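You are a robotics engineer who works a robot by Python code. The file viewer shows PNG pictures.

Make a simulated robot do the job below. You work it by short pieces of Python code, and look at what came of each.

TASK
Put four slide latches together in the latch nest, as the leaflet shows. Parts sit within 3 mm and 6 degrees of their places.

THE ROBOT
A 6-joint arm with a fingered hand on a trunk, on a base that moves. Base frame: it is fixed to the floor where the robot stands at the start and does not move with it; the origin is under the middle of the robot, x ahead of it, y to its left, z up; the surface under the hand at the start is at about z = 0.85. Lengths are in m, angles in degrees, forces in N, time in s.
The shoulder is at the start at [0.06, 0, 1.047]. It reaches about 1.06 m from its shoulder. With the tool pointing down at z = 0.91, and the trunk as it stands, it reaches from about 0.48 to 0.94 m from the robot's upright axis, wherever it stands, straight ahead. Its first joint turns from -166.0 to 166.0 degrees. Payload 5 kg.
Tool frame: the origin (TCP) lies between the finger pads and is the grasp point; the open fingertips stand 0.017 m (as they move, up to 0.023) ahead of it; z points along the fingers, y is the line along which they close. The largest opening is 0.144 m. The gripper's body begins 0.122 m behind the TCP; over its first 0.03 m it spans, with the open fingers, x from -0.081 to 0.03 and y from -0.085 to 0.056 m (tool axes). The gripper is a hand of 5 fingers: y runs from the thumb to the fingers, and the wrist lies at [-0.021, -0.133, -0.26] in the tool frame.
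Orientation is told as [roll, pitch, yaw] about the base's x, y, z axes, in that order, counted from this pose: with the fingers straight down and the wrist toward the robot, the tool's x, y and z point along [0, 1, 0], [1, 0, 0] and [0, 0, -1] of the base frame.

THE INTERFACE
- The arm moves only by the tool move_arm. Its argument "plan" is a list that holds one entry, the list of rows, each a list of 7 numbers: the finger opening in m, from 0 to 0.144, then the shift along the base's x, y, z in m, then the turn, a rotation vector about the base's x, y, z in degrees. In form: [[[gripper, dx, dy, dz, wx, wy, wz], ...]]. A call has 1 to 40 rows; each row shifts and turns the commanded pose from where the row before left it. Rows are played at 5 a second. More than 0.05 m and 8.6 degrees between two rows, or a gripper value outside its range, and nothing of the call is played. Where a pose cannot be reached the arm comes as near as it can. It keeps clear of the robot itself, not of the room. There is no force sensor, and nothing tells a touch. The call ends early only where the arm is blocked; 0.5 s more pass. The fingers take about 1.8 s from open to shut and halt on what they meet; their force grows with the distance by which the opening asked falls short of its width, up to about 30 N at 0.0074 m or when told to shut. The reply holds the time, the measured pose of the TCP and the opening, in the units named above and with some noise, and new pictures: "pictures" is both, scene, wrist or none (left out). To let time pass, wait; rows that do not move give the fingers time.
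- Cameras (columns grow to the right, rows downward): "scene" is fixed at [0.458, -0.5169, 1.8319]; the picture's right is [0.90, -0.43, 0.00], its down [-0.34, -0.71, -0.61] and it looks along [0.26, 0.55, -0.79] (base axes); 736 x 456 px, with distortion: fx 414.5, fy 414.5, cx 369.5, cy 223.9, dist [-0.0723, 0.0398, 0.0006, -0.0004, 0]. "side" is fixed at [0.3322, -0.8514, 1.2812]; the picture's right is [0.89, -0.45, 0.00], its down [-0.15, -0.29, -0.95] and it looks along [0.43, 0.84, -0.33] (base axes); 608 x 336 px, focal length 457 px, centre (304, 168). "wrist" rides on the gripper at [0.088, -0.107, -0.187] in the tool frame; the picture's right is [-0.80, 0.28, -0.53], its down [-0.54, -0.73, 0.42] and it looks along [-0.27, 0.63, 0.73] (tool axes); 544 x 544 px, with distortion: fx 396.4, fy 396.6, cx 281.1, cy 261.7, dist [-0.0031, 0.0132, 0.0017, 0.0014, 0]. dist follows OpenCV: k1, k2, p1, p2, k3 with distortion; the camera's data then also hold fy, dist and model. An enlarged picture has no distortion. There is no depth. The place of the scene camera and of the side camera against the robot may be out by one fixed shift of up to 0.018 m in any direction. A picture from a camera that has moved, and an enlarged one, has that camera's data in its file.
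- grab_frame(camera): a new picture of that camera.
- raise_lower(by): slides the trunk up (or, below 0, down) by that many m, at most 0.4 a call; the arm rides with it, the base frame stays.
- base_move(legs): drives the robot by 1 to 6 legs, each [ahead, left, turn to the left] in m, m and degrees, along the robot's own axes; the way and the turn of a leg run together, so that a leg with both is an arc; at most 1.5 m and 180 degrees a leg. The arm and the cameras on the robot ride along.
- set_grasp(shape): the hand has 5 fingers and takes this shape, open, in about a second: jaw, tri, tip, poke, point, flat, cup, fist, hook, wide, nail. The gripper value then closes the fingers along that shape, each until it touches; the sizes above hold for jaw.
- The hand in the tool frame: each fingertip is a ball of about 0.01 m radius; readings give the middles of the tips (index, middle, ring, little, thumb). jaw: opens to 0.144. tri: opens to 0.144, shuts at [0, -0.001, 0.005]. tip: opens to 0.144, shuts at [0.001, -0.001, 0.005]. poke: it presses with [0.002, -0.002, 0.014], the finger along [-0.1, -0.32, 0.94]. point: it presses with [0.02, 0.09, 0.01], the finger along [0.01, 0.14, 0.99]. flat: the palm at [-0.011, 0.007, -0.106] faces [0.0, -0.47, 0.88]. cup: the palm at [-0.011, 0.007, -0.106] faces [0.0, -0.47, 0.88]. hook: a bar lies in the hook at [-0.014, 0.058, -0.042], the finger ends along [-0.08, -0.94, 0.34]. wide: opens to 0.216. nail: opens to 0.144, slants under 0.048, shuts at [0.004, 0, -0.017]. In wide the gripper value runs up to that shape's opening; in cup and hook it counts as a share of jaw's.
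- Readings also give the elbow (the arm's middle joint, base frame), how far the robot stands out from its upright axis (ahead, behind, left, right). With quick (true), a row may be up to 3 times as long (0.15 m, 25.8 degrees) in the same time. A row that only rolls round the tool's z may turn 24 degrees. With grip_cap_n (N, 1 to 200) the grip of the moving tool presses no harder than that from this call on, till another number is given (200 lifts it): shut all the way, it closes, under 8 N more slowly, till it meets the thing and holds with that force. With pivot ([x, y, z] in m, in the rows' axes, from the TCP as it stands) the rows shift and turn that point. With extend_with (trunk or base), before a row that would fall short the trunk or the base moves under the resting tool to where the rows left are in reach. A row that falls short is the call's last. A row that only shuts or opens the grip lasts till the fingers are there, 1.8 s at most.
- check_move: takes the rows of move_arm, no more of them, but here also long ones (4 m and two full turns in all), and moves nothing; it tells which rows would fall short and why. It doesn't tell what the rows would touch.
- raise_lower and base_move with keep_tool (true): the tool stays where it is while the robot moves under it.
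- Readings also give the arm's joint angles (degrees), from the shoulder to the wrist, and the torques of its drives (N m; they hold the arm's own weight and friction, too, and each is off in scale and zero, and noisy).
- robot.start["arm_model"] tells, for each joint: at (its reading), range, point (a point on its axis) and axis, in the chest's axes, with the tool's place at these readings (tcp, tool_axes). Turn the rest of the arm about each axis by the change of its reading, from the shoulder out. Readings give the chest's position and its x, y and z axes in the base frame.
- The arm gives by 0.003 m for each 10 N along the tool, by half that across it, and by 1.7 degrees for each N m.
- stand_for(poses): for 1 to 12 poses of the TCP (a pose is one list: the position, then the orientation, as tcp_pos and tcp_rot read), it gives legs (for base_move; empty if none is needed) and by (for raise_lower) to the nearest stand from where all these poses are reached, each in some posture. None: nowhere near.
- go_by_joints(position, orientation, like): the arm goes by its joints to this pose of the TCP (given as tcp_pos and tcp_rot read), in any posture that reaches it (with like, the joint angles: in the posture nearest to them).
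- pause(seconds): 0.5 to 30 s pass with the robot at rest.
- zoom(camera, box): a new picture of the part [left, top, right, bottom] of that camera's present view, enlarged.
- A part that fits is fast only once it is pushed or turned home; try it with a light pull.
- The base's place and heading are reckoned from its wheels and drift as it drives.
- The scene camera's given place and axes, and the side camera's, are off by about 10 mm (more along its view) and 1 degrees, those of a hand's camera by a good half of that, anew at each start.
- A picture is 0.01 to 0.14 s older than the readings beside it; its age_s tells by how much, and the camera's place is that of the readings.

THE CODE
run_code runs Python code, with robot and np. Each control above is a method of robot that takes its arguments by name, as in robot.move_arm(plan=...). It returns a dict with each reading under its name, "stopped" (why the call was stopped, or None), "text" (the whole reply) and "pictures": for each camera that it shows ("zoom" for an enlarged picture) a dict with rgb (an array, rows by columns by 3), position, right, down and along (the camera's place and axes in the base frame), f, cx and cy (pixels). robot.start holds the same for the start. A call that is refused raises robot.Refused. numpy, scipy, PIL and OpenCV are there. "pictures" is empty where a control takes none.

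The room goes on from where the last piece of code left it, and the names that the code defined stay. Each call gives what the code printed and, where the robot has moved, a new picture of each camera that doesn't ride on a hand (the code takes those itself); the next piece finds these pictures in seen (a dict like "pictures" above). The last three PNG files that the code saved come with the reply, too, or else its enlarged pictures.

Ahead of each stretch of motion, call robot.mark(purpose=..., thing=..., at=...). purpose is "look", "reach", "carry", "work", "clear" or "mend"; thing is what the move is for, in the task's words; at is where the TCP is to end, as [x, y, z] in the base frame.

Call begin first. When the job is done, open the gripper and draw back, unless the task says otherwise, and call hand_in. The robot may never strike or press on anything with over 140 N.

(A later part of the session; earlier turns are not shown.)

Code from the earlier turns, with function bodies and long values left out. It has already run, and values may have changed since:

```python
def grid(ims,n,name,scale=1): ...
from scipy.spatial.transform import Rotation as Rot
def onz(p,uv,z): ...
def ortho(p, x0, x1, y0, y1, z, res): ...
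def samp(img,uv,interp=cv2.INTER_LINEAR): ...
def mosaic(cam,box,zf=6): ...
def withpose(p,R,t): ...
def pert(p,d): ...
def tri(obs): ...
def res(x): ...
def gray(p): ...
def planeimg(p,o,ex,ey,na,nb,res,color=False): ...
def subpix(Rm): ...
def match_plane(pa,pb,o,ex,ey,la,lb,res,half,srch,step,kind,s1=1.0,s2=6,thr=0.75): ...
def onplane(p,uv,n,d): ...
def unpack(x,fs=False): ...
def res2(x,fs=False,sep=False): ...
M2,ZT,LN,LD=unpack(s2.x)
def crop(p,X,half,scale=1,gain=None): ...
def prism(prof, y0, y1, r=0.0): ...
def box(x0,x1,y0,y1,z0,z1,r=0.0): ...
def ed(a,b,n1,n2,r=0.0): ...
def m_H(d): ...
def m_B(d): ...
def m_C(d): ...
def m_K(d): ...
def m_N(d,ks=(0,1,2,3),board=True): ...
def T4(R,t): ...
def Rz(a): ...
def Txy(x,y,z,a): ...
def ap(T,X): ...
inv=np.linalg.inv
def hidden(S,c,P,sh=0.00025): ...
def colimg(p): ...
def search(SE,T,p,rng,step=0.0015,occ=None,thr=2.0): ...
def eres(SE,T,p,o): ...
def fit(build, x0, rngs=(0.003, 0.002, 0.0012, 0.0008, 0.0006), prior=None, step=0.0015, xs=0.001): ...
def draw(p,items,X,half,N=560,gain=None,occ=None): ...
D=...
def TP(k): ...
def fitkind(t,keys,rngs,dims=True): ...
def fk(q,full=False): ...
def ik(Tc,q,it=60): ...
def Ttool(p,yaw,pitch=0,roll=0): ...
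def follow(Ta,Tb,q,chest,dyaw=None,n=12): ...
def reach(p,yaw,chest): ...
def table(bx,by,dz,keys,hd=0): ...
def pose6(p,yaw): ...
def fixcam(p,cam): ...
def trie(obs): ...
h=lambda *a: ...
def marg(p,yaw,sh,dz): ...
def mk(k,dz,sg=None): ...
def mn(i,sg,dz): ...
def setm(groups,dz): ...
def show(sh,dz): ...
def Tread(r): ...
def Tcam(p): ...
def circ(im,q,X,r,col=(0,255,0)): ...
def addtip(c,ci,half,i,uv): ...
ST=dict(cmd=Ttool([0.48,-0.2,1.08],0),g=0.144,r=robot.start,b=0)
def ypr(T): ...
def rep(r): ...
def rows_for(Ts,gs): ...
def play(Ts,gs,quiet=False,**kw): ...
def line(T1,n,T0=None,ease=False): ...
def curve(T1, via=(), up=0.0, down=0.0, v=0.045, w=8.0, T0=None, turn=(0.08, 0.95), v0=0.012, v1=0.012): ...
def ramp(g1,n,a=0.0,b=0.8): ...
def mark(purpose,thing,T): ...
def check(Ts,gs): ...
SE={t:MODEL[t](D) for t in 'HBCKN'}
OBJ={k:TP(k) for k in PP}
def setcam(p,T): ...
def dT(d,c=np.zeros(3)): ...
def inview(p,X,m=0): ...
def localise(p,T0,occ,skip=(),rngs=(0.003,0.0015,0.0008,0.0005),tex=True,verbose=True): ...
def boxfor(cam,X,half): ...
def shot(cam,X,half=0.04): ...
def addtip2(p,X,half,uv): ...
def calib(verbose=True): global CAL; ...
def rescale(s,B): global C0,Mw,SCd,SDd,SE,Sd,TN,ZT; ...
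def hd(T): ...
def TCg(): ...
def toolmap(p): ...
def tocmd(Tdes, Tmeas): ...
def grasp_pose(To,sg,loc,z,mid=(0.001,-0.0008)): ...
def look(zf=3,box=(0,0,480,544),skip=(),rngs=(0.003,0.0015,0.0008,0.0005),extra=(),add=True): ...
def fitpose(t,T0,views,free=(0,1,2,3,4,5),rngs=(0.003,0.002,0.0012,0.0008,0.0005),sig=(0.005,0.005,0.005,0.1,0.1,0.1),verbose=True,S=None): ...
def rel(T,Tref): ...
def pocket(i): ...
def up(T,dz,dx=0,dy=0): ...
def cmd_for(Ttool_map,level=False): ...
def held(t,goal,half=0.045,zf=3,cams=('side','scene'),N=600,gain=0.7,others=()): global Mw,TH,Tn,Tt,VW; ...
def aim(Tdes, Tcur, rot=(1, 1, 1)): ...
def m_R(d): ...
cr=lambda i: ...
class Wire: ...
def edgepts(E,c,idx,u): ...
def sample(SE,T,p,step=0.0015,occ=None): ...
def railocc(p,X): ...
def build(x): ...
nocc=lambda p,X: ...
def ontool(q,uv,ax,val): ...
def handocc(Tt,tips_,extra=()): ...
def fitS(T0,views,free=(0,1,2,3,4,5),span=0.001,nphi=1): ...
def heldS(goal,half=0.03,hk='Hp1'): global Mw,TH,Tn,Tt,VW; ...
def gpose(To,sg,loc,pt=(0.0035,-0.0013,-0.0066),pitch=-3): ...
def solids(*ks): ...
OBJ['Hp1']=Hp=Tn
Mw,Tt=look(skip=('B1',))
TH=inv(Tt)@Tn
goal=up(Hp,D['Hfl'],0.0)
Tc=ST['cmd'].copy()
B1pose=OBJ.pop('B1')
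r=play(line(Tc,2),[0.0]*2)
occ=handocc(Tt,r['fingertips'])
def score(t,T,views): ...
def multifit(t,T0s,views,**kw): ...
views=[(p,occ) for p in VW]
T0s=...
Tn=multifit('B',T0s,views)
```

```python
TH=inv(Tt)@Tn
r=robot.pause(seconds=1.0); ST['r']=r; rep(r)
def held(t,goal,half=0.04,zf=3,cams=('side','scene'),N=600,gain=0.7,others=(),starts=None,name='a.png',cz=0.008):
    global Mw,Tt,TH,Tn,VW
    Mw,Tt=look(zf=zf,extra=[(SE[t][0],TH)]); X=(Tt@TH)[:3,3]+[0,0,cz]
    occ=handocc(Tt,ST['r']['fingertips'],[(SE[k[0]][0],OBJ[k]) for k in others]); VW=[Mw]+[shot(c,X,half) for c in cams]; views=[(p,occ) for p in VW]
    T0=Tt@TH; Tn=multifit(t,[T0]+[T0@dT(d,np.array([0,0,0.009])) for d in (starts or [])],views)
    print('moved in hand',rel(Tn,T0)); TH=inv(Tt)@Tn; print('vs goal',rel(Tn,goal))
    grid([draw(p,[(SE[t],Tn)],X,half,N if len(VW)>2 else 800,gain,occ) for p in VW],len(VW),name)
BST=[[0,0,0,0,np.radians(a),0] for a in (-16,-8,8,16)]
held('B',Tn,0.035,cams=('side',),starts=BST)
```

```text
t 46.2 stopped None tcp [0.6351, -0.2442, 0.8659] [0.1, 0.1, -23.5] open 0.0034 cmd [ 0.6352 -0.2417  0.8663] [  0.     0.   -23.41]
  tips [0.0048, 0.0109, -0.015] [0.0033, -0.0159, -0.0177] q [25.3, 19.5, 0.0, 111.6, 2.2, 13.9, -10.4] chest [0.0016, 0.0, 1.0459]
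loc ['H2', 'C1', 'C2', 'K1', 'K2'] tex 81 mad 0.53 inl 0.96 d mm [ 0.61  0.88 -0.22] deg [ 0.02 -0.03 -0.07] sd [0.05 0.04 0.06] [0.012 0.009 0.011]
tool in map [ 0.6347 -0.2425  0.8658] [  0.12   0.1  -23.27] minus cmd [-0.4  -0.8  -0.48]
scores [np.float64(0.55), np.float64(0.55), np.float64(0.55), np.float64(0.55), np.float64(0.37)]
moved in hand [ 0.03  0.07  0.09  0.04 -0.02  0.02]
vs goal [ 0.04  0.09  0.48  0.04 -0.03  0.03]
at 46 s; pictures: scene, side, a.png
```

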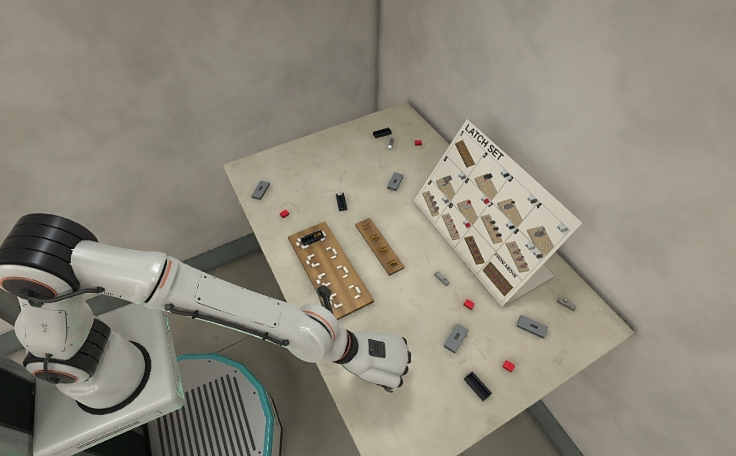

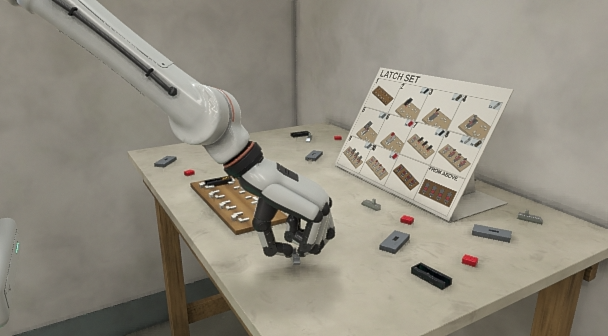

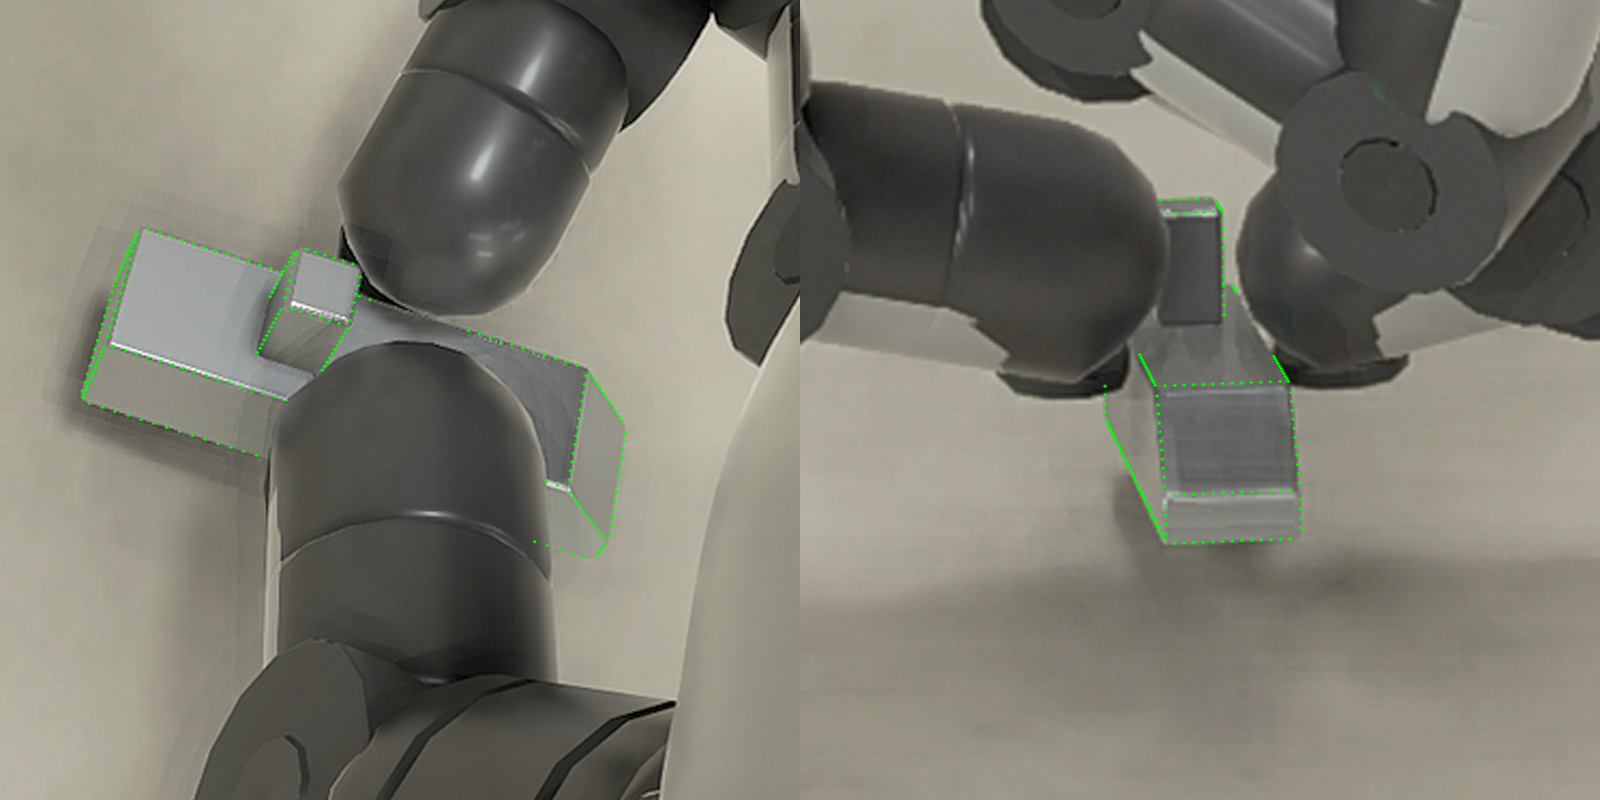

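```python
PV=np.array([0.0013,0,0.0089])
def bolt_goal(Hp,x,z,Tcur,y=0.0):
    # the bolt with its present pitch, its pivot at x, y, z of the housing
    a=np.arcsin(-Tcur[2,0]); R=Rz(hd(Hp))@Rot.from_euler('y',a).as_matrix()
    return T4(R,ap(Hp,[x,y,z])-R@PV)
def bolt_state(Tb,Hp):
    A=inv(Hp)@Tb; e=Rot.from_matrix(A[:3,:3]).as_euler('xyz',degrees=True)
    print('pivot',(ap(A,PV)*1000).round(2),'rear corner',(ap(A,[0.024,0,0])*1000).round(2),'nose',(ap(A,[-0.024,0,0])*1000).round(2),'roll pitch yaw',e.round(2))
goal=bolt_goal(Hp,-0.0175,0.033,Tn); Tc=cmd_for(goal@inv(TH)); Tc[:3,3]+=[0.001,-0.0005,0]; print(ypr(Tc))
mark('carry','bolt',up(Tc,0.02))
Ts=curve(Tc,up=0.045,down=0.02,v0=0.006,v1=0.005,v=0.035,w=6); print(len(Ts))
if check(Ts,[0]*len(Ts)): r=play(Ts,[0]*len(Ts))
held('B',goal,0.04,starts=BST,others=('Hp1','N')); bolt_state(Tn,Hp)
```

```text
[  0.3025  -2.1422 -90.634 ]
16
t 50.7 stopped None tcp [0.6, 0.1719, 0.8882] [0.3, -2.1, -90.6] open 0.0034 cmd [0.6011 0.1734 0.8909] [  0.3   -2.14 -90.63]
  tips [0.0048, 0.0109, -0.015] [0.004, -0.0161, -0.0171] q [-31.3, 34.3, 0.0, 85.8, -64.1, 101.3, 101.1] chest [0.0013, 0.0003, 1.0457]
loc ['N', 'R', 'Hp1'] tex 42 mad 0.88 inl 0.86 d mm [0.11 1.08 0.39] deg [-0.01  0.05 -0.09] sd [0.02 0.03 0.04] [0.011 0.011 0.008]
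tool in map [0.5985 0.1736 0.8898] [  0.07  -2.15 -90.24] minus cmd [-2.56  0.17 -1.12]
scores [np.float64(0.64), np.float64(0.64), np.float64(0.64), np.float64(0.64), np.float64(0.23)]
moved in hand [-0.11 -1.03 -0.95 -1.13  5.8  -6.13]
vs goal [-0.46 -0.33 -1.61 -1.27  6.02 -5.77]
pivot [-17.61  -0.36  31.14] rear corner [-0.65 -2.73 13.79] nose [-44.23   2.07  33.33] roll pitch yaw [-3.23 24.03 -6.29]
at 51 s; pictures: scene, side, a.png
```

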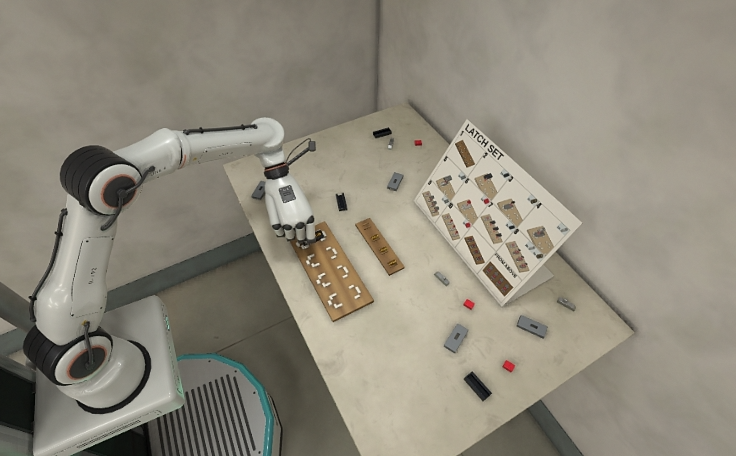

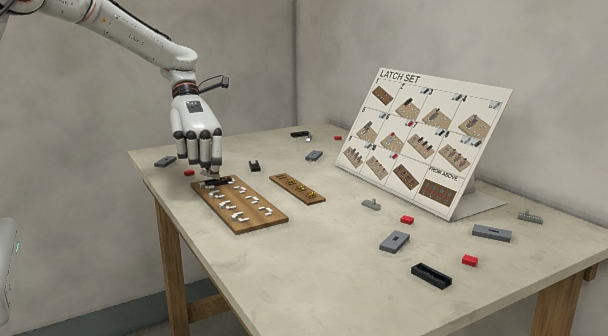

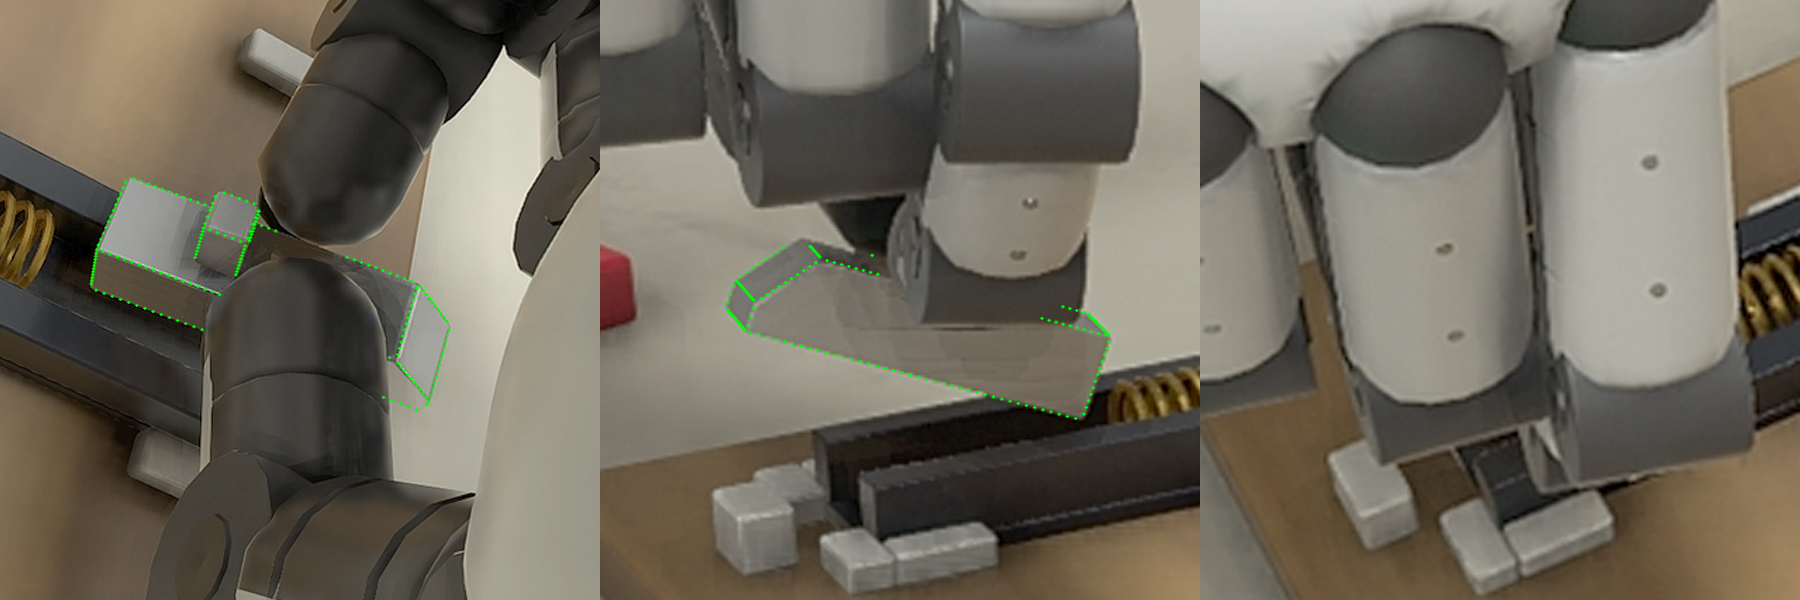

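```python
goal=bolt_goal(Hp,-0.0175,0.0305,Tn); Tc=aim(goal,Tn,(0.7,0.7,0.7)); 
A=inv(Hp)@Tn; Rc_=Rz(hd(Hp))@Rz(6.29)@Rot.from_euler('x',1.5,degrees=True).as_matrix()@Rz(-hd(Hp)); pv=ap(Tn,PV)
Tc=tocmd(T4(Rc_@Tt[:3,:3],ap(Hp,[-0.0175,0,0.0308])+Rc_@(Tt[:3,3]-pv)),Tt)
r=play(line(Tc,4,ease=True),[0]*4)
held('B',goal,0.04,cams=('side',),starts=BST,others=('Hp1','N')); bolt_state(Tn,Hp)
```

```text
t 52.1 stopped None tcp [0.6004, 0.1719, 0.8883] [0.3, -0.6, -84.5] open 0.0034 cmd [0.6014 0.1734 0.8906] [  0.19  -0.65 -84.34]
  tips [0.0048, 0.0109, -0.015] [0.004, -0.0161, -0.0171] q [-31.1, 31.4, 0.0, 89.9, -62.7, 94.7, 100.0] chest [0.0013, 0.0003, 1.0457]
loc ['N', 'R', 'Hp1'] tex 43 mad 0.73 inl 0.88 d mm [ 0.69  1.3  -0.34] deg [-0.05  0.07  0.01] sd [0.02 0.03 0.05] [0.012 0.012 0.007]
tool in map [0.5992 0.1736 0.8897] [  0.12  -0.62 -84.2 ] minus cmd [-2.2   0.19 -0.88]
scores [np.float64(0.65), np.float64(0.65), np.float64(0.65), np.float64(0.64), np.float64(0.2)]
moved in hand [-0.1   0.04  0.04  0.07  0.52 -0.27]
vs goal [ 0.   -0.26  0.69 -1.66  0.51  0.12]
pivot [-17.15   0.    31.09] rear corner [-0.2  -0.21 13.57] nose [-43.86  -0.31  33.5 ] roll pitch yaw [-1.61 24.54  0.13]
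at 52 s; pictures: scene, side, a.png
```

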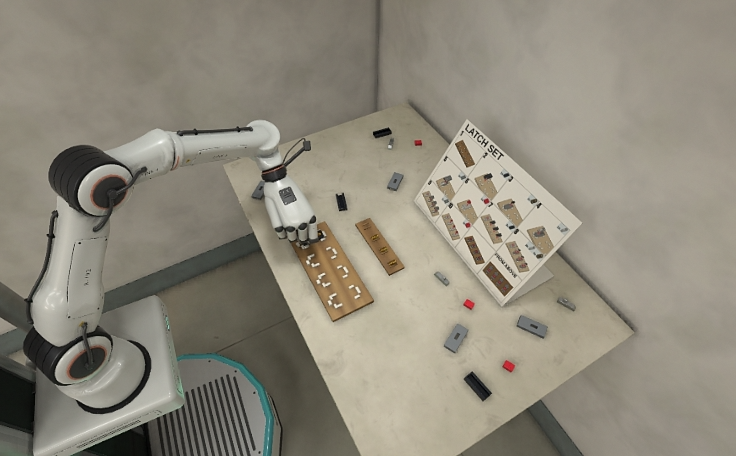

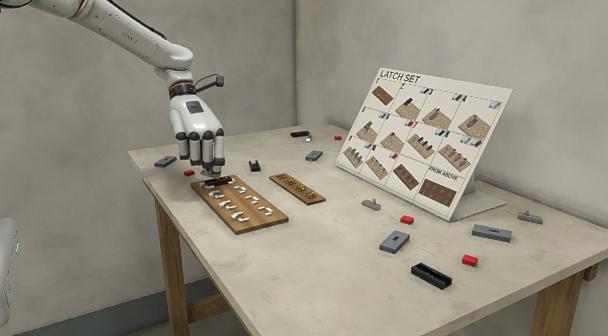

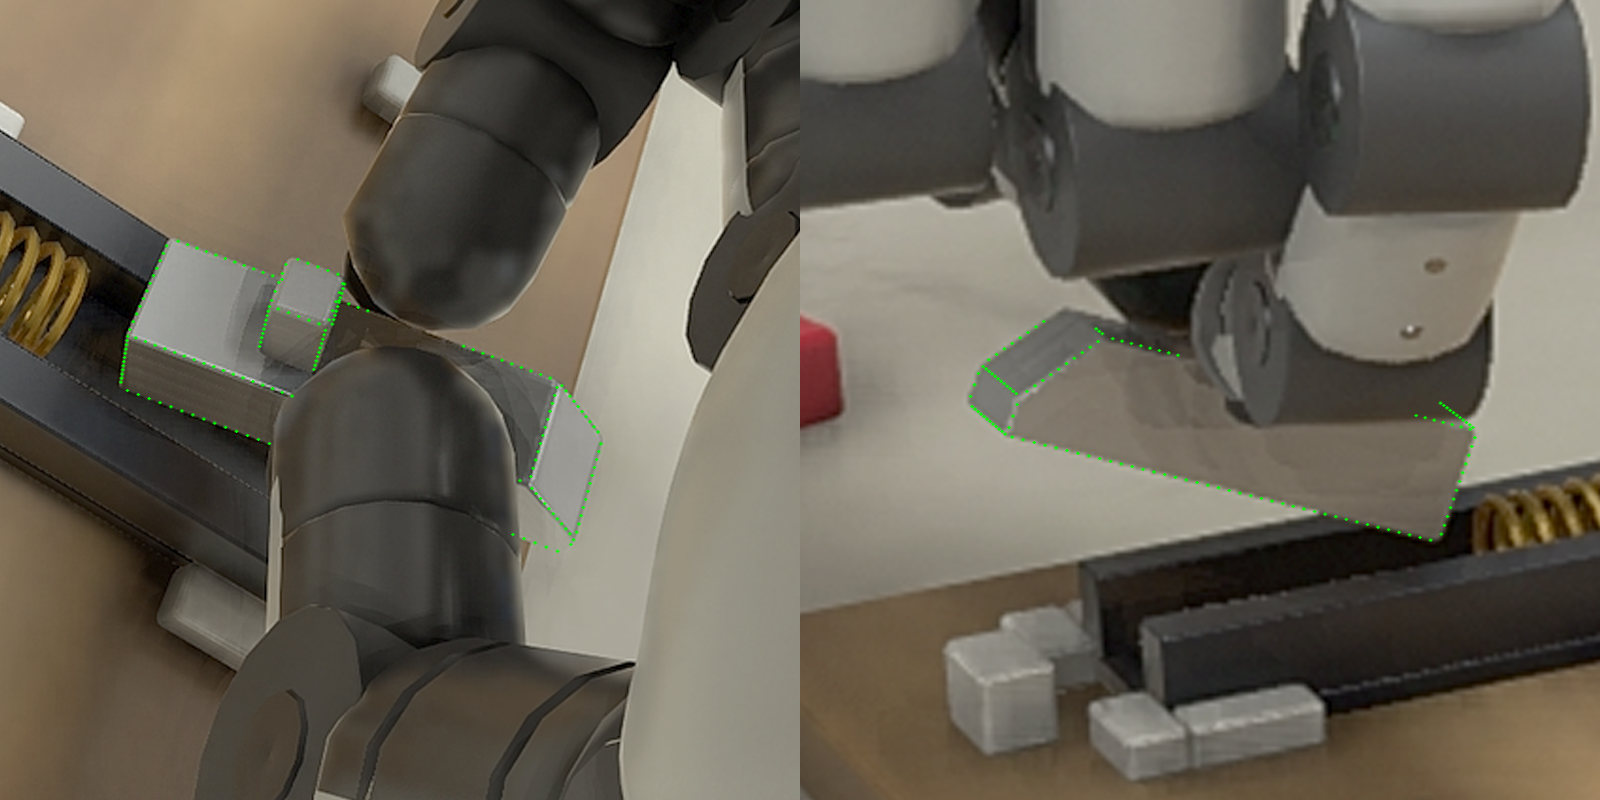

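```python
def shift(dx,dy,dz,F=None,T=None):
    F=Hp if F is None else F; T=(ST['cmd'] if T is None else T).copy(); T[:3,3]+=F[:3,:3]@np.array([dx,dy,dz])/1000; return T
r=play(line(shift(0,0.1,-13.5),5,ease=True),[0]*5)
held('B',goal,0.04,cams=('side',),starts=BST,others=('Hp1','N')); bolt_state(Tn,Hp)
```

```text
t 53.4 stopped None tcp [0.6015, 0.1727, 0.8756] [0.3, -0.6, -84.5] open 0.0034 cmd [0.6014 0.1735 0.8771] [  0.19  -0.65 -84.34]
  tips [0.0048, 0.0109, -0.015] [0.004, -0.0161, -0.0171] q [-31.0, 32.4, 0.0, 90.3, -62.1, 92.9, 101.6] chest [0.0013, 0.0003, 1.0457]
loc ['N', 'R', 'Hp1'] tex 34 mad 0.74 inl 0.87 d mm [ 0.1   0.23 -1.03] deg [-0.02  0.03 -0.02] sd [0.02 0.03 0.05] [0.012 0.011 0.007]
tool in map [0.5996 0.1728 0.876 ] [  0.19  -0.56 -84.25] minus cmd [-1.75 -0.71 -1.09]
scores [np.float64(0.59), np.float64(0.59), np.float64(0.58), np.float64(0.23), np.float64(0.21)]
moved in hand [ 1.22 -0.15  0.73 -0.44 -7.72 -0.25]
vs goal [  7.18  -1.21 -10.93  -2.04  -7.28   0.06]
pivot [-16.4   -0.89  18.14] rear corner [ 2.77 -1.18  3.08] nose [-43.19  -1.23  16.91] roll pitch yaw [-2.01 16.75  0.06]
at 53 s; pictures: scene, side, a.png
```

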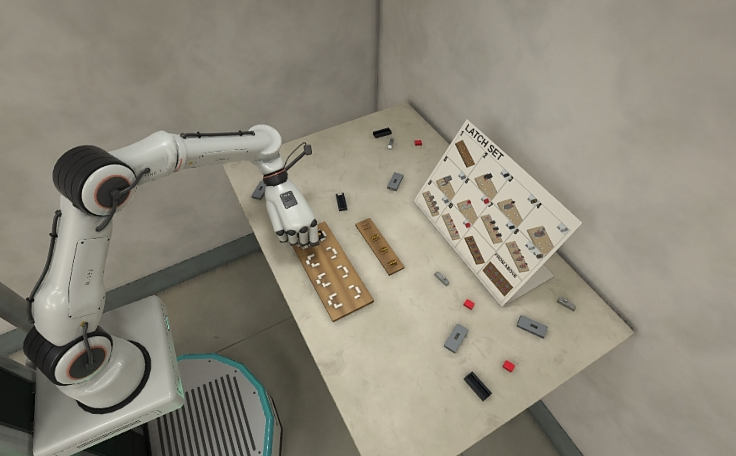

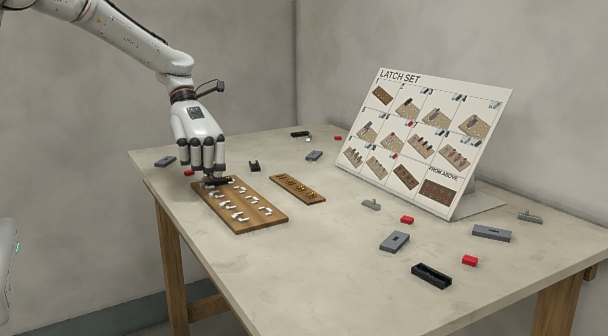

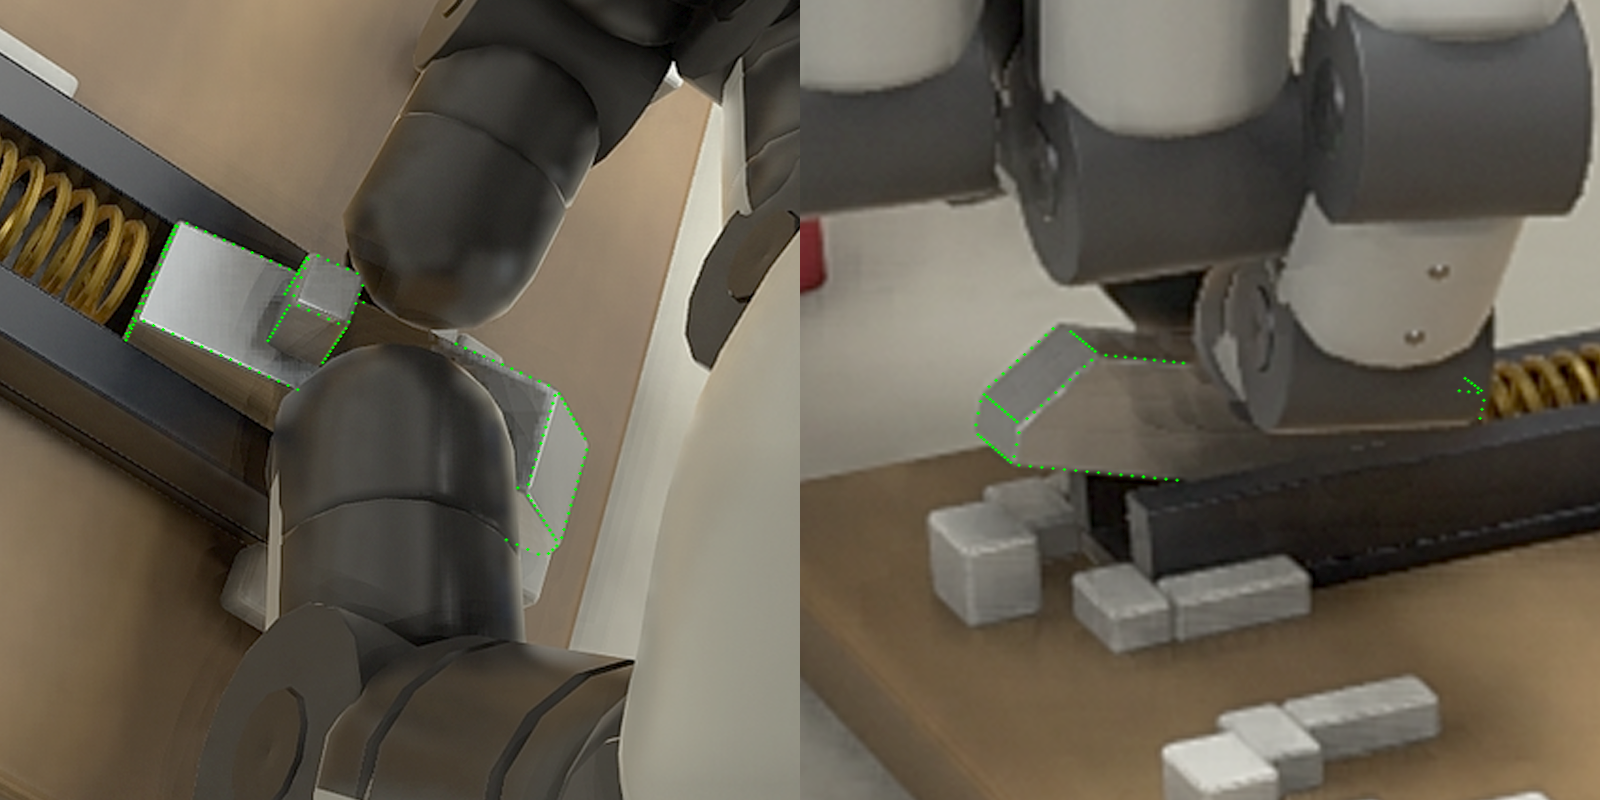

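```python
Ta=shift(2.3,0.4,-1.0); Tb=shift(2.3,0.5,-5.0)
r=play(line(Ta,2)+line(Tb,3,Ta),[0]*5); print(r['joint torques'])
held('B',goal,0.04,cams=('side',),starts=[[0,0,0,0,np.radians(a),0] for a in (-16,-12,-8,-4)],others=('Hp1','N')); bolt_state(Tn,Hp)
```

```text
t 54.7 stopped None tcp [0.6032, 0.1718, 0.8719] [0.3, -0.6, -84.5] open 0.0035 cmd [0.6036 0.1741 0.8721] [  0.19  -0.65 -84.34]
  tips [0.0048, 0.0109, -0.015] [0.0046, -0.0162, -0.0177] q [-31.0, 33.0, 0.0, 90.1, -62.1, 92.5, 101.9] chest [0.0013, 0.0002, 1.0457]
[0.69, -28.47, -1.19, -12.08, -1.71, 0.47, -0.06]
loc ['N', 'R', 'Hp1'] tex 17 mad 0.74 inl 0.85 d mm [1.06 1.63 0.68] deg [-0.07  0.04  0.03] sd [0.02 0.03 0.04] [0.012 0.011 0.008]
tool in map [0.6015 0.1729 0.8717] [  0.2   -0.55 -84.24] minus cmd [-2.08 -1.28 -0.35]
scores [np.float64(0.65), np.float64(0.65), np.float64(0.65), np.float64(0.65), np.float64(0.65)]
moved in hand [ 1.57  0.3   0.76  1.03 -9.55  1.28]
vs goal [ 12.13  -0.93 -13.09  -1.25 -16.79   1.74]
pivot [-14.15  -0.78  14.67] rear corner [ 7.24 -0.23  2.98] nose [-40.36  -1.63   9.02] roll pitch yaw [-0.53  7.23  1.68]
at 55 s; pictures: scene, side, a.png
```

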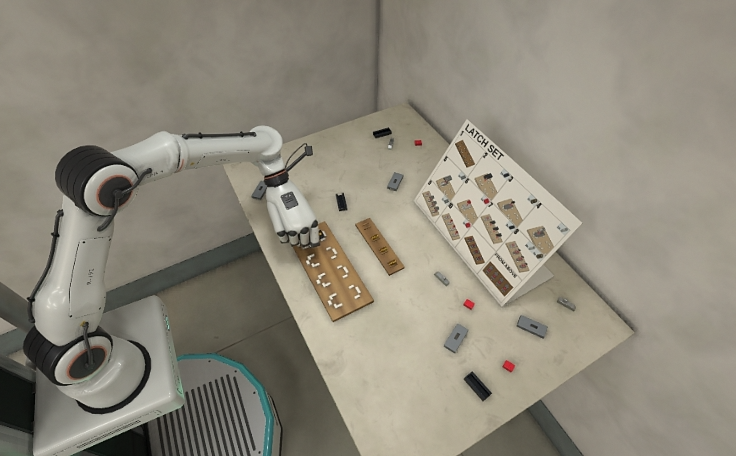

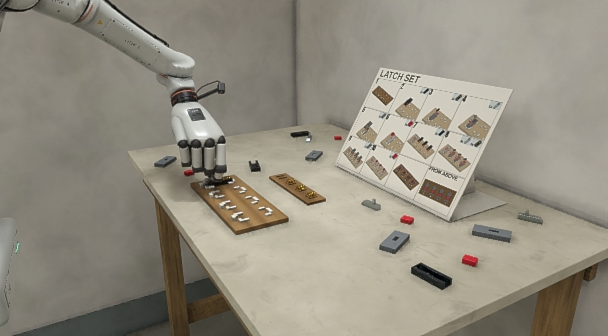

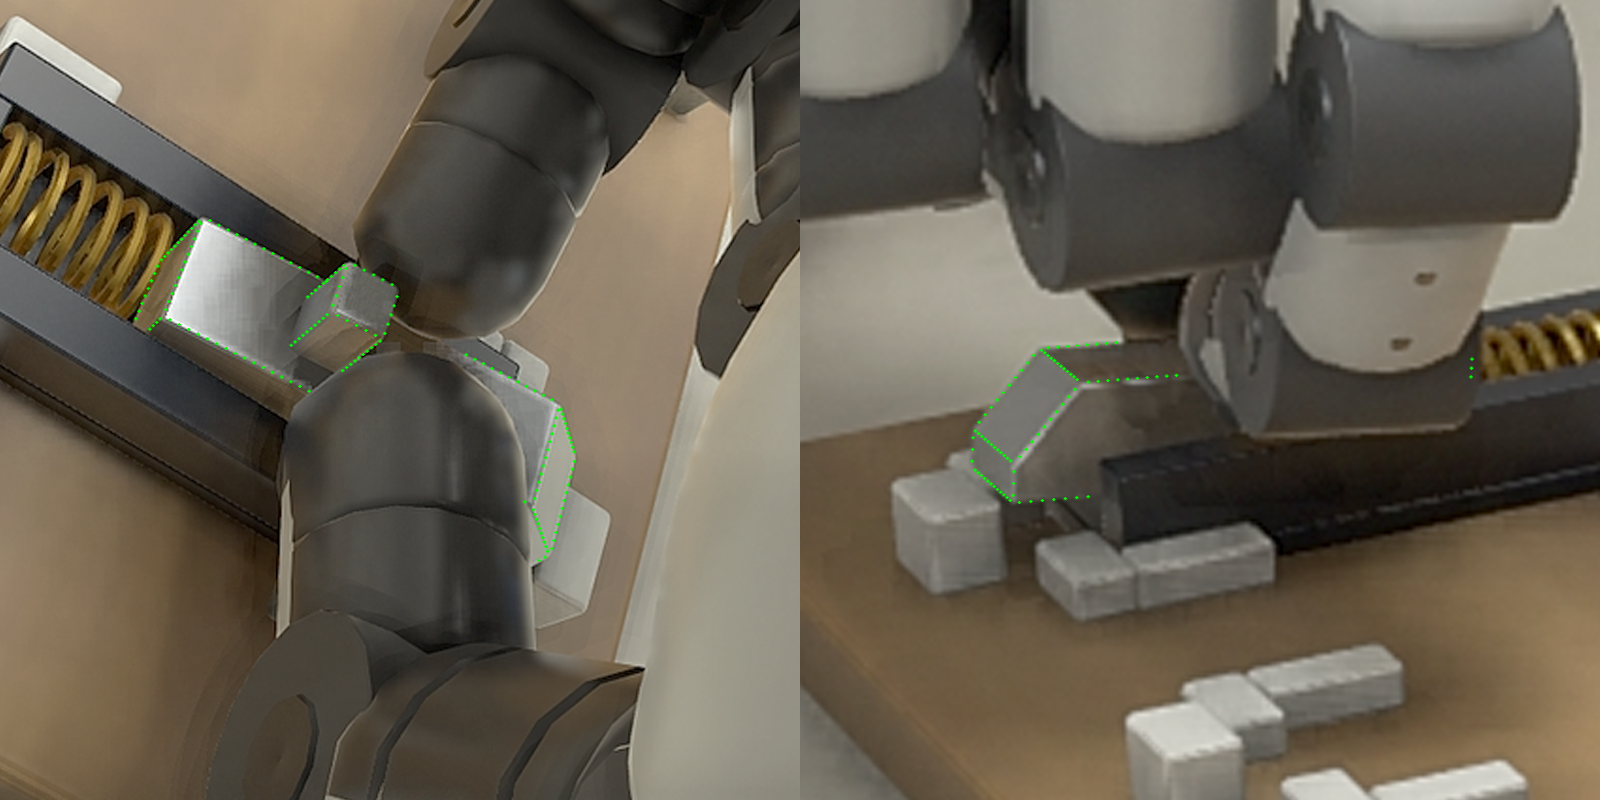

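```python
Tb=shift(0.2,0.4,-2.2)
r=play(line(Tb,2)+[Tb],[0,0,0.016]); print(r['joint torques'])
G=grasp_pose(OBJ['C1'],90,(0.0005,0),ZT+0.015,mid=(0.001,-0.0015)); print(ypr(G))
Tc=cmd_for(G); Tc[2,3]+=0.045
mark('reach','cover',cmd_for(G))
Ts=curve(Tc,up=0.06,down=0.01,v0=0.008,v1=0.012); gs=[0.016]*len(Ts); print(len(Ts))
if check(Ts,gs): r=play(Ts,gs)
V=[shot(c,Hp[:3,3],0.05) for c in ('scene','side')]
Hn=fitpose('H',Hp,[(p,nocc) for p in V],free=(0,1,5),rngs=(0.001,0.0006)); print('housing',rel(Hn,pocket(1))); OBJ['Hp1']=Hp=Hn
Bn=fitpose('B',up(Hp,D['Hfl'],-0.0155),[(p,solids('Hp1','N')) for p in V],rngs=(0.0015,0.001,0.0006)); print('bolt',rel(Bn,Hp)); OBJ['Bp1']=Bn
grid([draw(p,[(SE['B'],Bn)],ap(Hp,[-0.005,0,0.008]),0.045,800,0.7,solids('Hp1','N')) for p in V],2,'a.png')
```

```text
t 56.6 stopped None tcp [0.6035, 0.1727, 0.8694] [0.3, -0.6, -84.5] open 0.0158 cmd [0.6038 0.1746 0.8699] [  0.19  -0.65 -84.34]
  tips [0.0046, 0.0196, -0.0153] [0.0041, -0.0188, -0.0178] q [-31.0, 33.2, 0.0, 90.1, -62.0, 92.3, 102.1] chest [0.0013, 0.0003, 1.0457]
[0.51, -27.87, -1.13, -12.39, -1.74, 0.6, -0.11]
[  0.       0.     -60.5264]
14
t 60.5 stopped None tcp [0.8393, -0.2546, 0.9105] [-0.2, 0.0, -60.6] open 0.0158 cmd [ 0.8374 -0.2529  0.912 ] [  0.     0.   -60.53]
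  tips [0.0046, 0.0196, -0.0153] [0.0041, -0.0188, -0.0178] q [12.1, 51.5, 0.0, 52.9, -51.0, 63.6, 46.2] chest [0.002, -0.0011, 1.0467]
fit H 387 0.78 0.86 sd [0.04 0.06 0.07]
housing [ 0.47  0.86  0.1   0.    0.   -0.01]
fit B 251 0.68 0.91 sd [0.08 0.22 0.1  0.17 0.12 0.24]
bolt [-16.14  -0.61   2.95   2.24  -0.53   1.27]
at 61 s; pictures: scene, side, a.png
```

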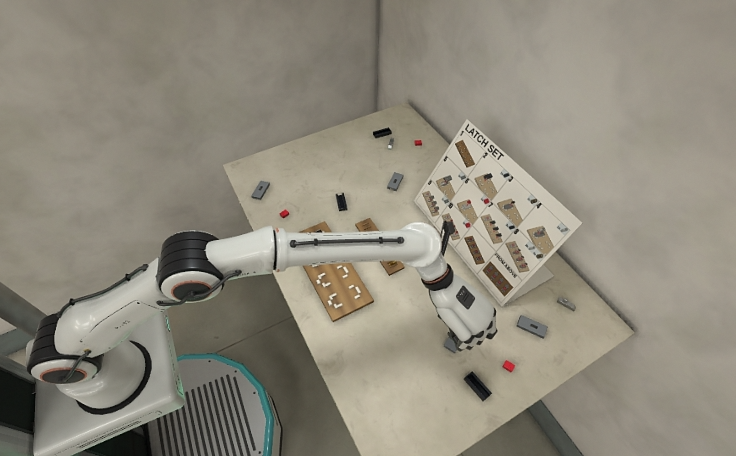

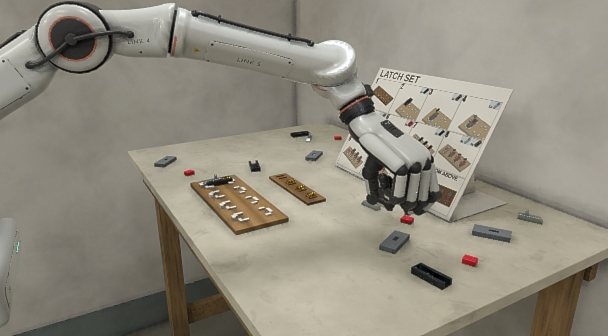

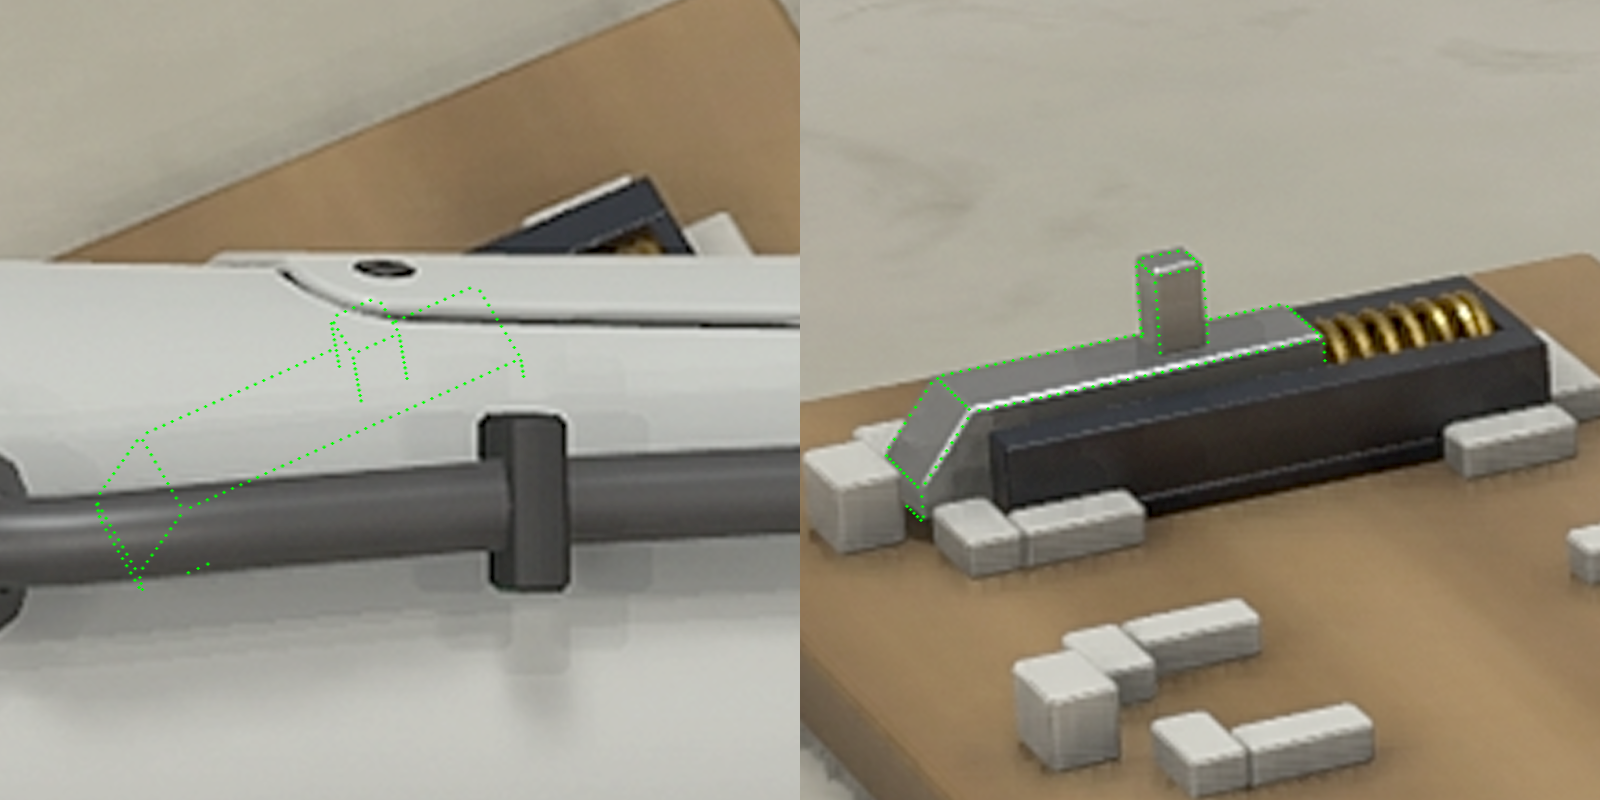

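```python
OBJ['Hp1']=Hp=up(pocket(1),0.0001); OBJ['Bp1']=up(Hp,D['Hfl'],-0.0157)
r=robot.set_grasp(shape='tip'); ST['r']=r; ST['g']=0.144
Tc=ST['cmd'].copy(); Tc[2,3]-=0.024
Ts=line(Tc,6,ease=True); r=play(Ts,[0.05]*6)
Mw,Tt=look(skip=('C1',)); occ=handocc(Tt,r['fingertips']); Sd=shot('side',G[:3,3],0.05)
Tn=fitpose('C',OBJ['C1'],[(Mw,occ),(Sd,occ)],free=(0,1,5)); print(rel(Tn,OBJ['C1']), 'score',score('C',Tn,[(Mw,occ)]))
grid([draw(p,[(SE['C'],Tn)],G[:3,3],0.055,800,0.7,occ) for p in (Mw,Sd)],2,'b.png')
```

```text
t 63.1 stopped None tcp [0.8375, -0.2554, 0.8868] [-0.2, 0.0, -60.6] open 0.0533 cmd [ 0.8374 -0.2529  0.888 ] [  0.     0.   -60.53]
  tips [0.0, 0.0359, 0.0056] [0.0001, -0.038, 0.0043] q [12.1, 52.4, 0.0, 54.5, -51.3, 61.0, 48.8] chest [0.002, -0.0012, 1.0467]
loc ['C2', 'K1', 'K2'] tex 75 mad 0.45 inl 0.97 d mm [ 0.14 -0.1  -0.78] deg [-0.07 -0.07 -0.  ] sd [0.04 0.05 0.09] [0.023 0.021 0.012]
tool in map [ 0.8375 -0.2539  0.887 ] [ -0.1    0.03 -60.4 ] minus cmd [ 0.05 -0.96 -1.  ]
fit C 477 0.46 0.99 sd [0.02 0.02 0.02]
[-0.15 -0.09  0.    0.    0.   -0.03] score 0.7089583916654133
at 63 s; pictures: scene, side, b.png
```

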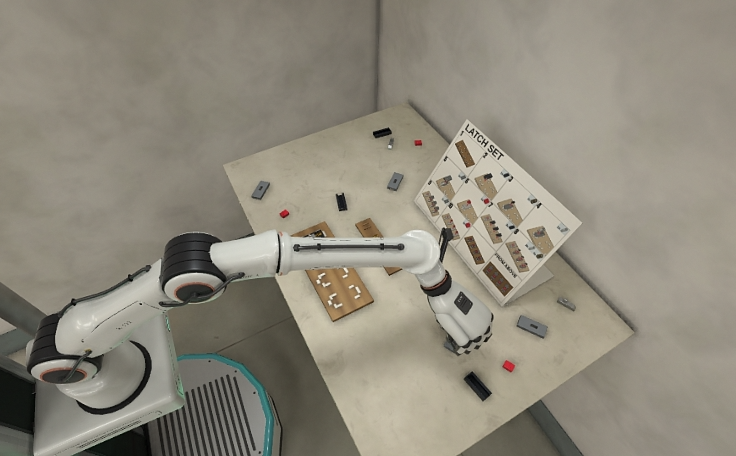

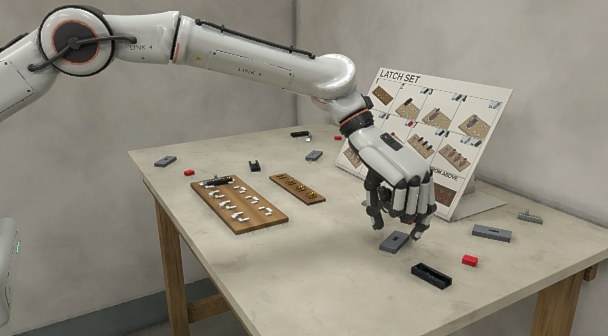

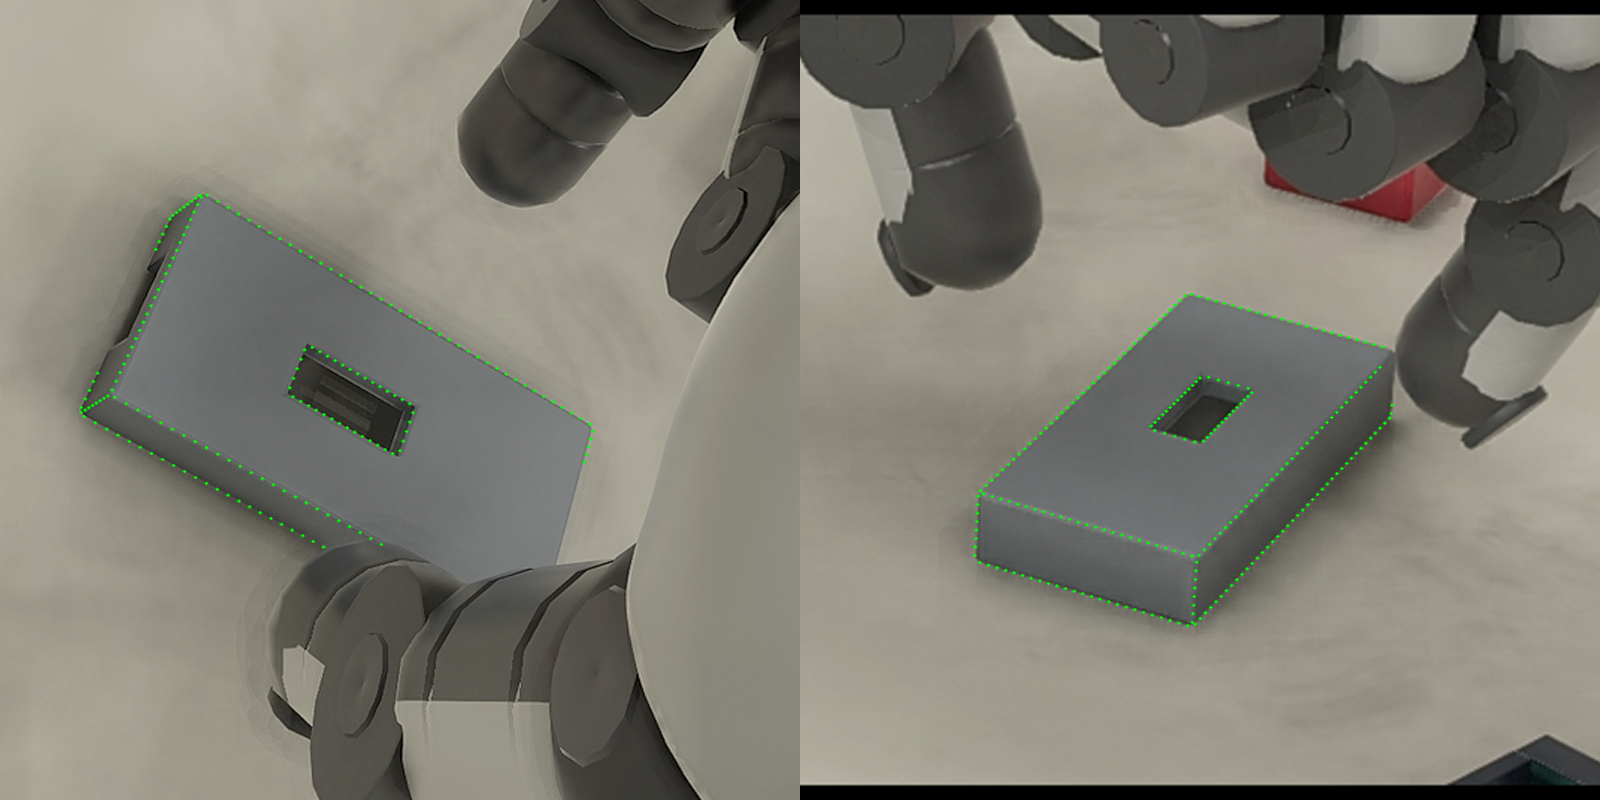

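```python
OBJ['C1']=Tn
G=grasp_pose(OBJ['C1'],90,(0.0005,0),ZT+0.016,mid=(0.001,-0.002))
Tc=ST['cmd'].copy(); Tc[:3,3]+=G[:3,3]-Tt[:3,3]
Ts=line(Tc,4,ease=True); r=play(Ts+[Tc],[0.05]*4+[0.0],grip_cap_n=7); print(r['joint torques'])
C1pose=OBJ.pop('C1'); TH=inv(G)@C1pose
held('C',C1pose,0.05,cams=('side',),name='a.png')
Tc=ST['cmd'].copy(); Tc[2,3]+=0.012
mark('carry','cover',cmd_for(up(Hp,0.0075)@inv(TH)))
r=play(line(Tc,2),[0.0]*2); print(r['joint torques'])
held('C',C1pose,0.05,cams=('side',),name='b.png'); print(TH[:3,3])
```

```text
t 66.3 stopped None tcp [0.8363, -0.2554, 0.8678] [-0.1, 0.0, -60.6] open 0.0271 cmd [ 0.8367 -0.2533  0.8684] [  0.     0.   -60.53]
  tips [-0.0005, 0.0235, 0.0059] [0.0, -0.0241, 0.0041] q [12.2, 53.3, 0.0, 55.8, -51.7, 58.8, 51.1] chest [0.0018, -0.0012, 1.0467]
[0.16, -34.91, -1.06, -14.67, -1.13, -0.78, -0.12]
loc ['C2', 'K1', 'K2'] tex 70 mad 0.48 inl 0.95 d mm [ 0.12 -0.33 -0.71] deg [ 0.02 -0.04 -0.09] sd [0.03 0.05 0.08] [0.022 0.02  0.013]
tool in map [ 0.8368 -0.2543  0.8675] [ -0.06  -0.05 -60.38] minus cmd [ 0.1  -1.02 -0.94]
scores [np.float64(0.66)]
moved in hand [-0.67  2.47  0.1   0.43  0.15  0.12]
vs goal [-0.66  2.55  0.15  0.48  0.09  0.29]
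t 67.2 stopped None tcp [0.8378, -0.2539, 0.8777] [-0.2, 0.1, -60.6] open 0.027 cmd [ 0.8367 -0.2533  0.8804] [  0.     0.   -60.53]
  tips [-0.0005, 0.0235, 0.0059] [0.0, -0.0241, 0.0041] q [12.1, 52.7, 0.0, 55.2, -51.5, 60.1, 49.8] chest [0.002, -0.0012, 1.0467]
[0.69, -37.04, -1.04, -16.61, -1.55, -1.14, -0.1]
loc ['C2', 'K1', 'K2'] tex 80 mad 0.46 inl 0.98 d mm [-0.81  0.53 -0.03] deg [-0.06 -0.04  0.11] sd [0.03 0.05 0.09] [0.023 0.02  0.012]
tool in map [ 0.8367 -0.2532  0.8782] [ -0.12   0.08 -60.39] minus cmd [-0.03  0.03 -2.27]
scores [np.float64(0.59)]
moved in hand [ 0.11  0.17 -0.41  1.28 -0.47 -0.22]
vs goal [-0.94  1.71 10.42  1.63 -0.44  0.06]
[0.0021 0.0006 0.0163]
at 67 s; pictures: scene, side, a.png, b.png
```

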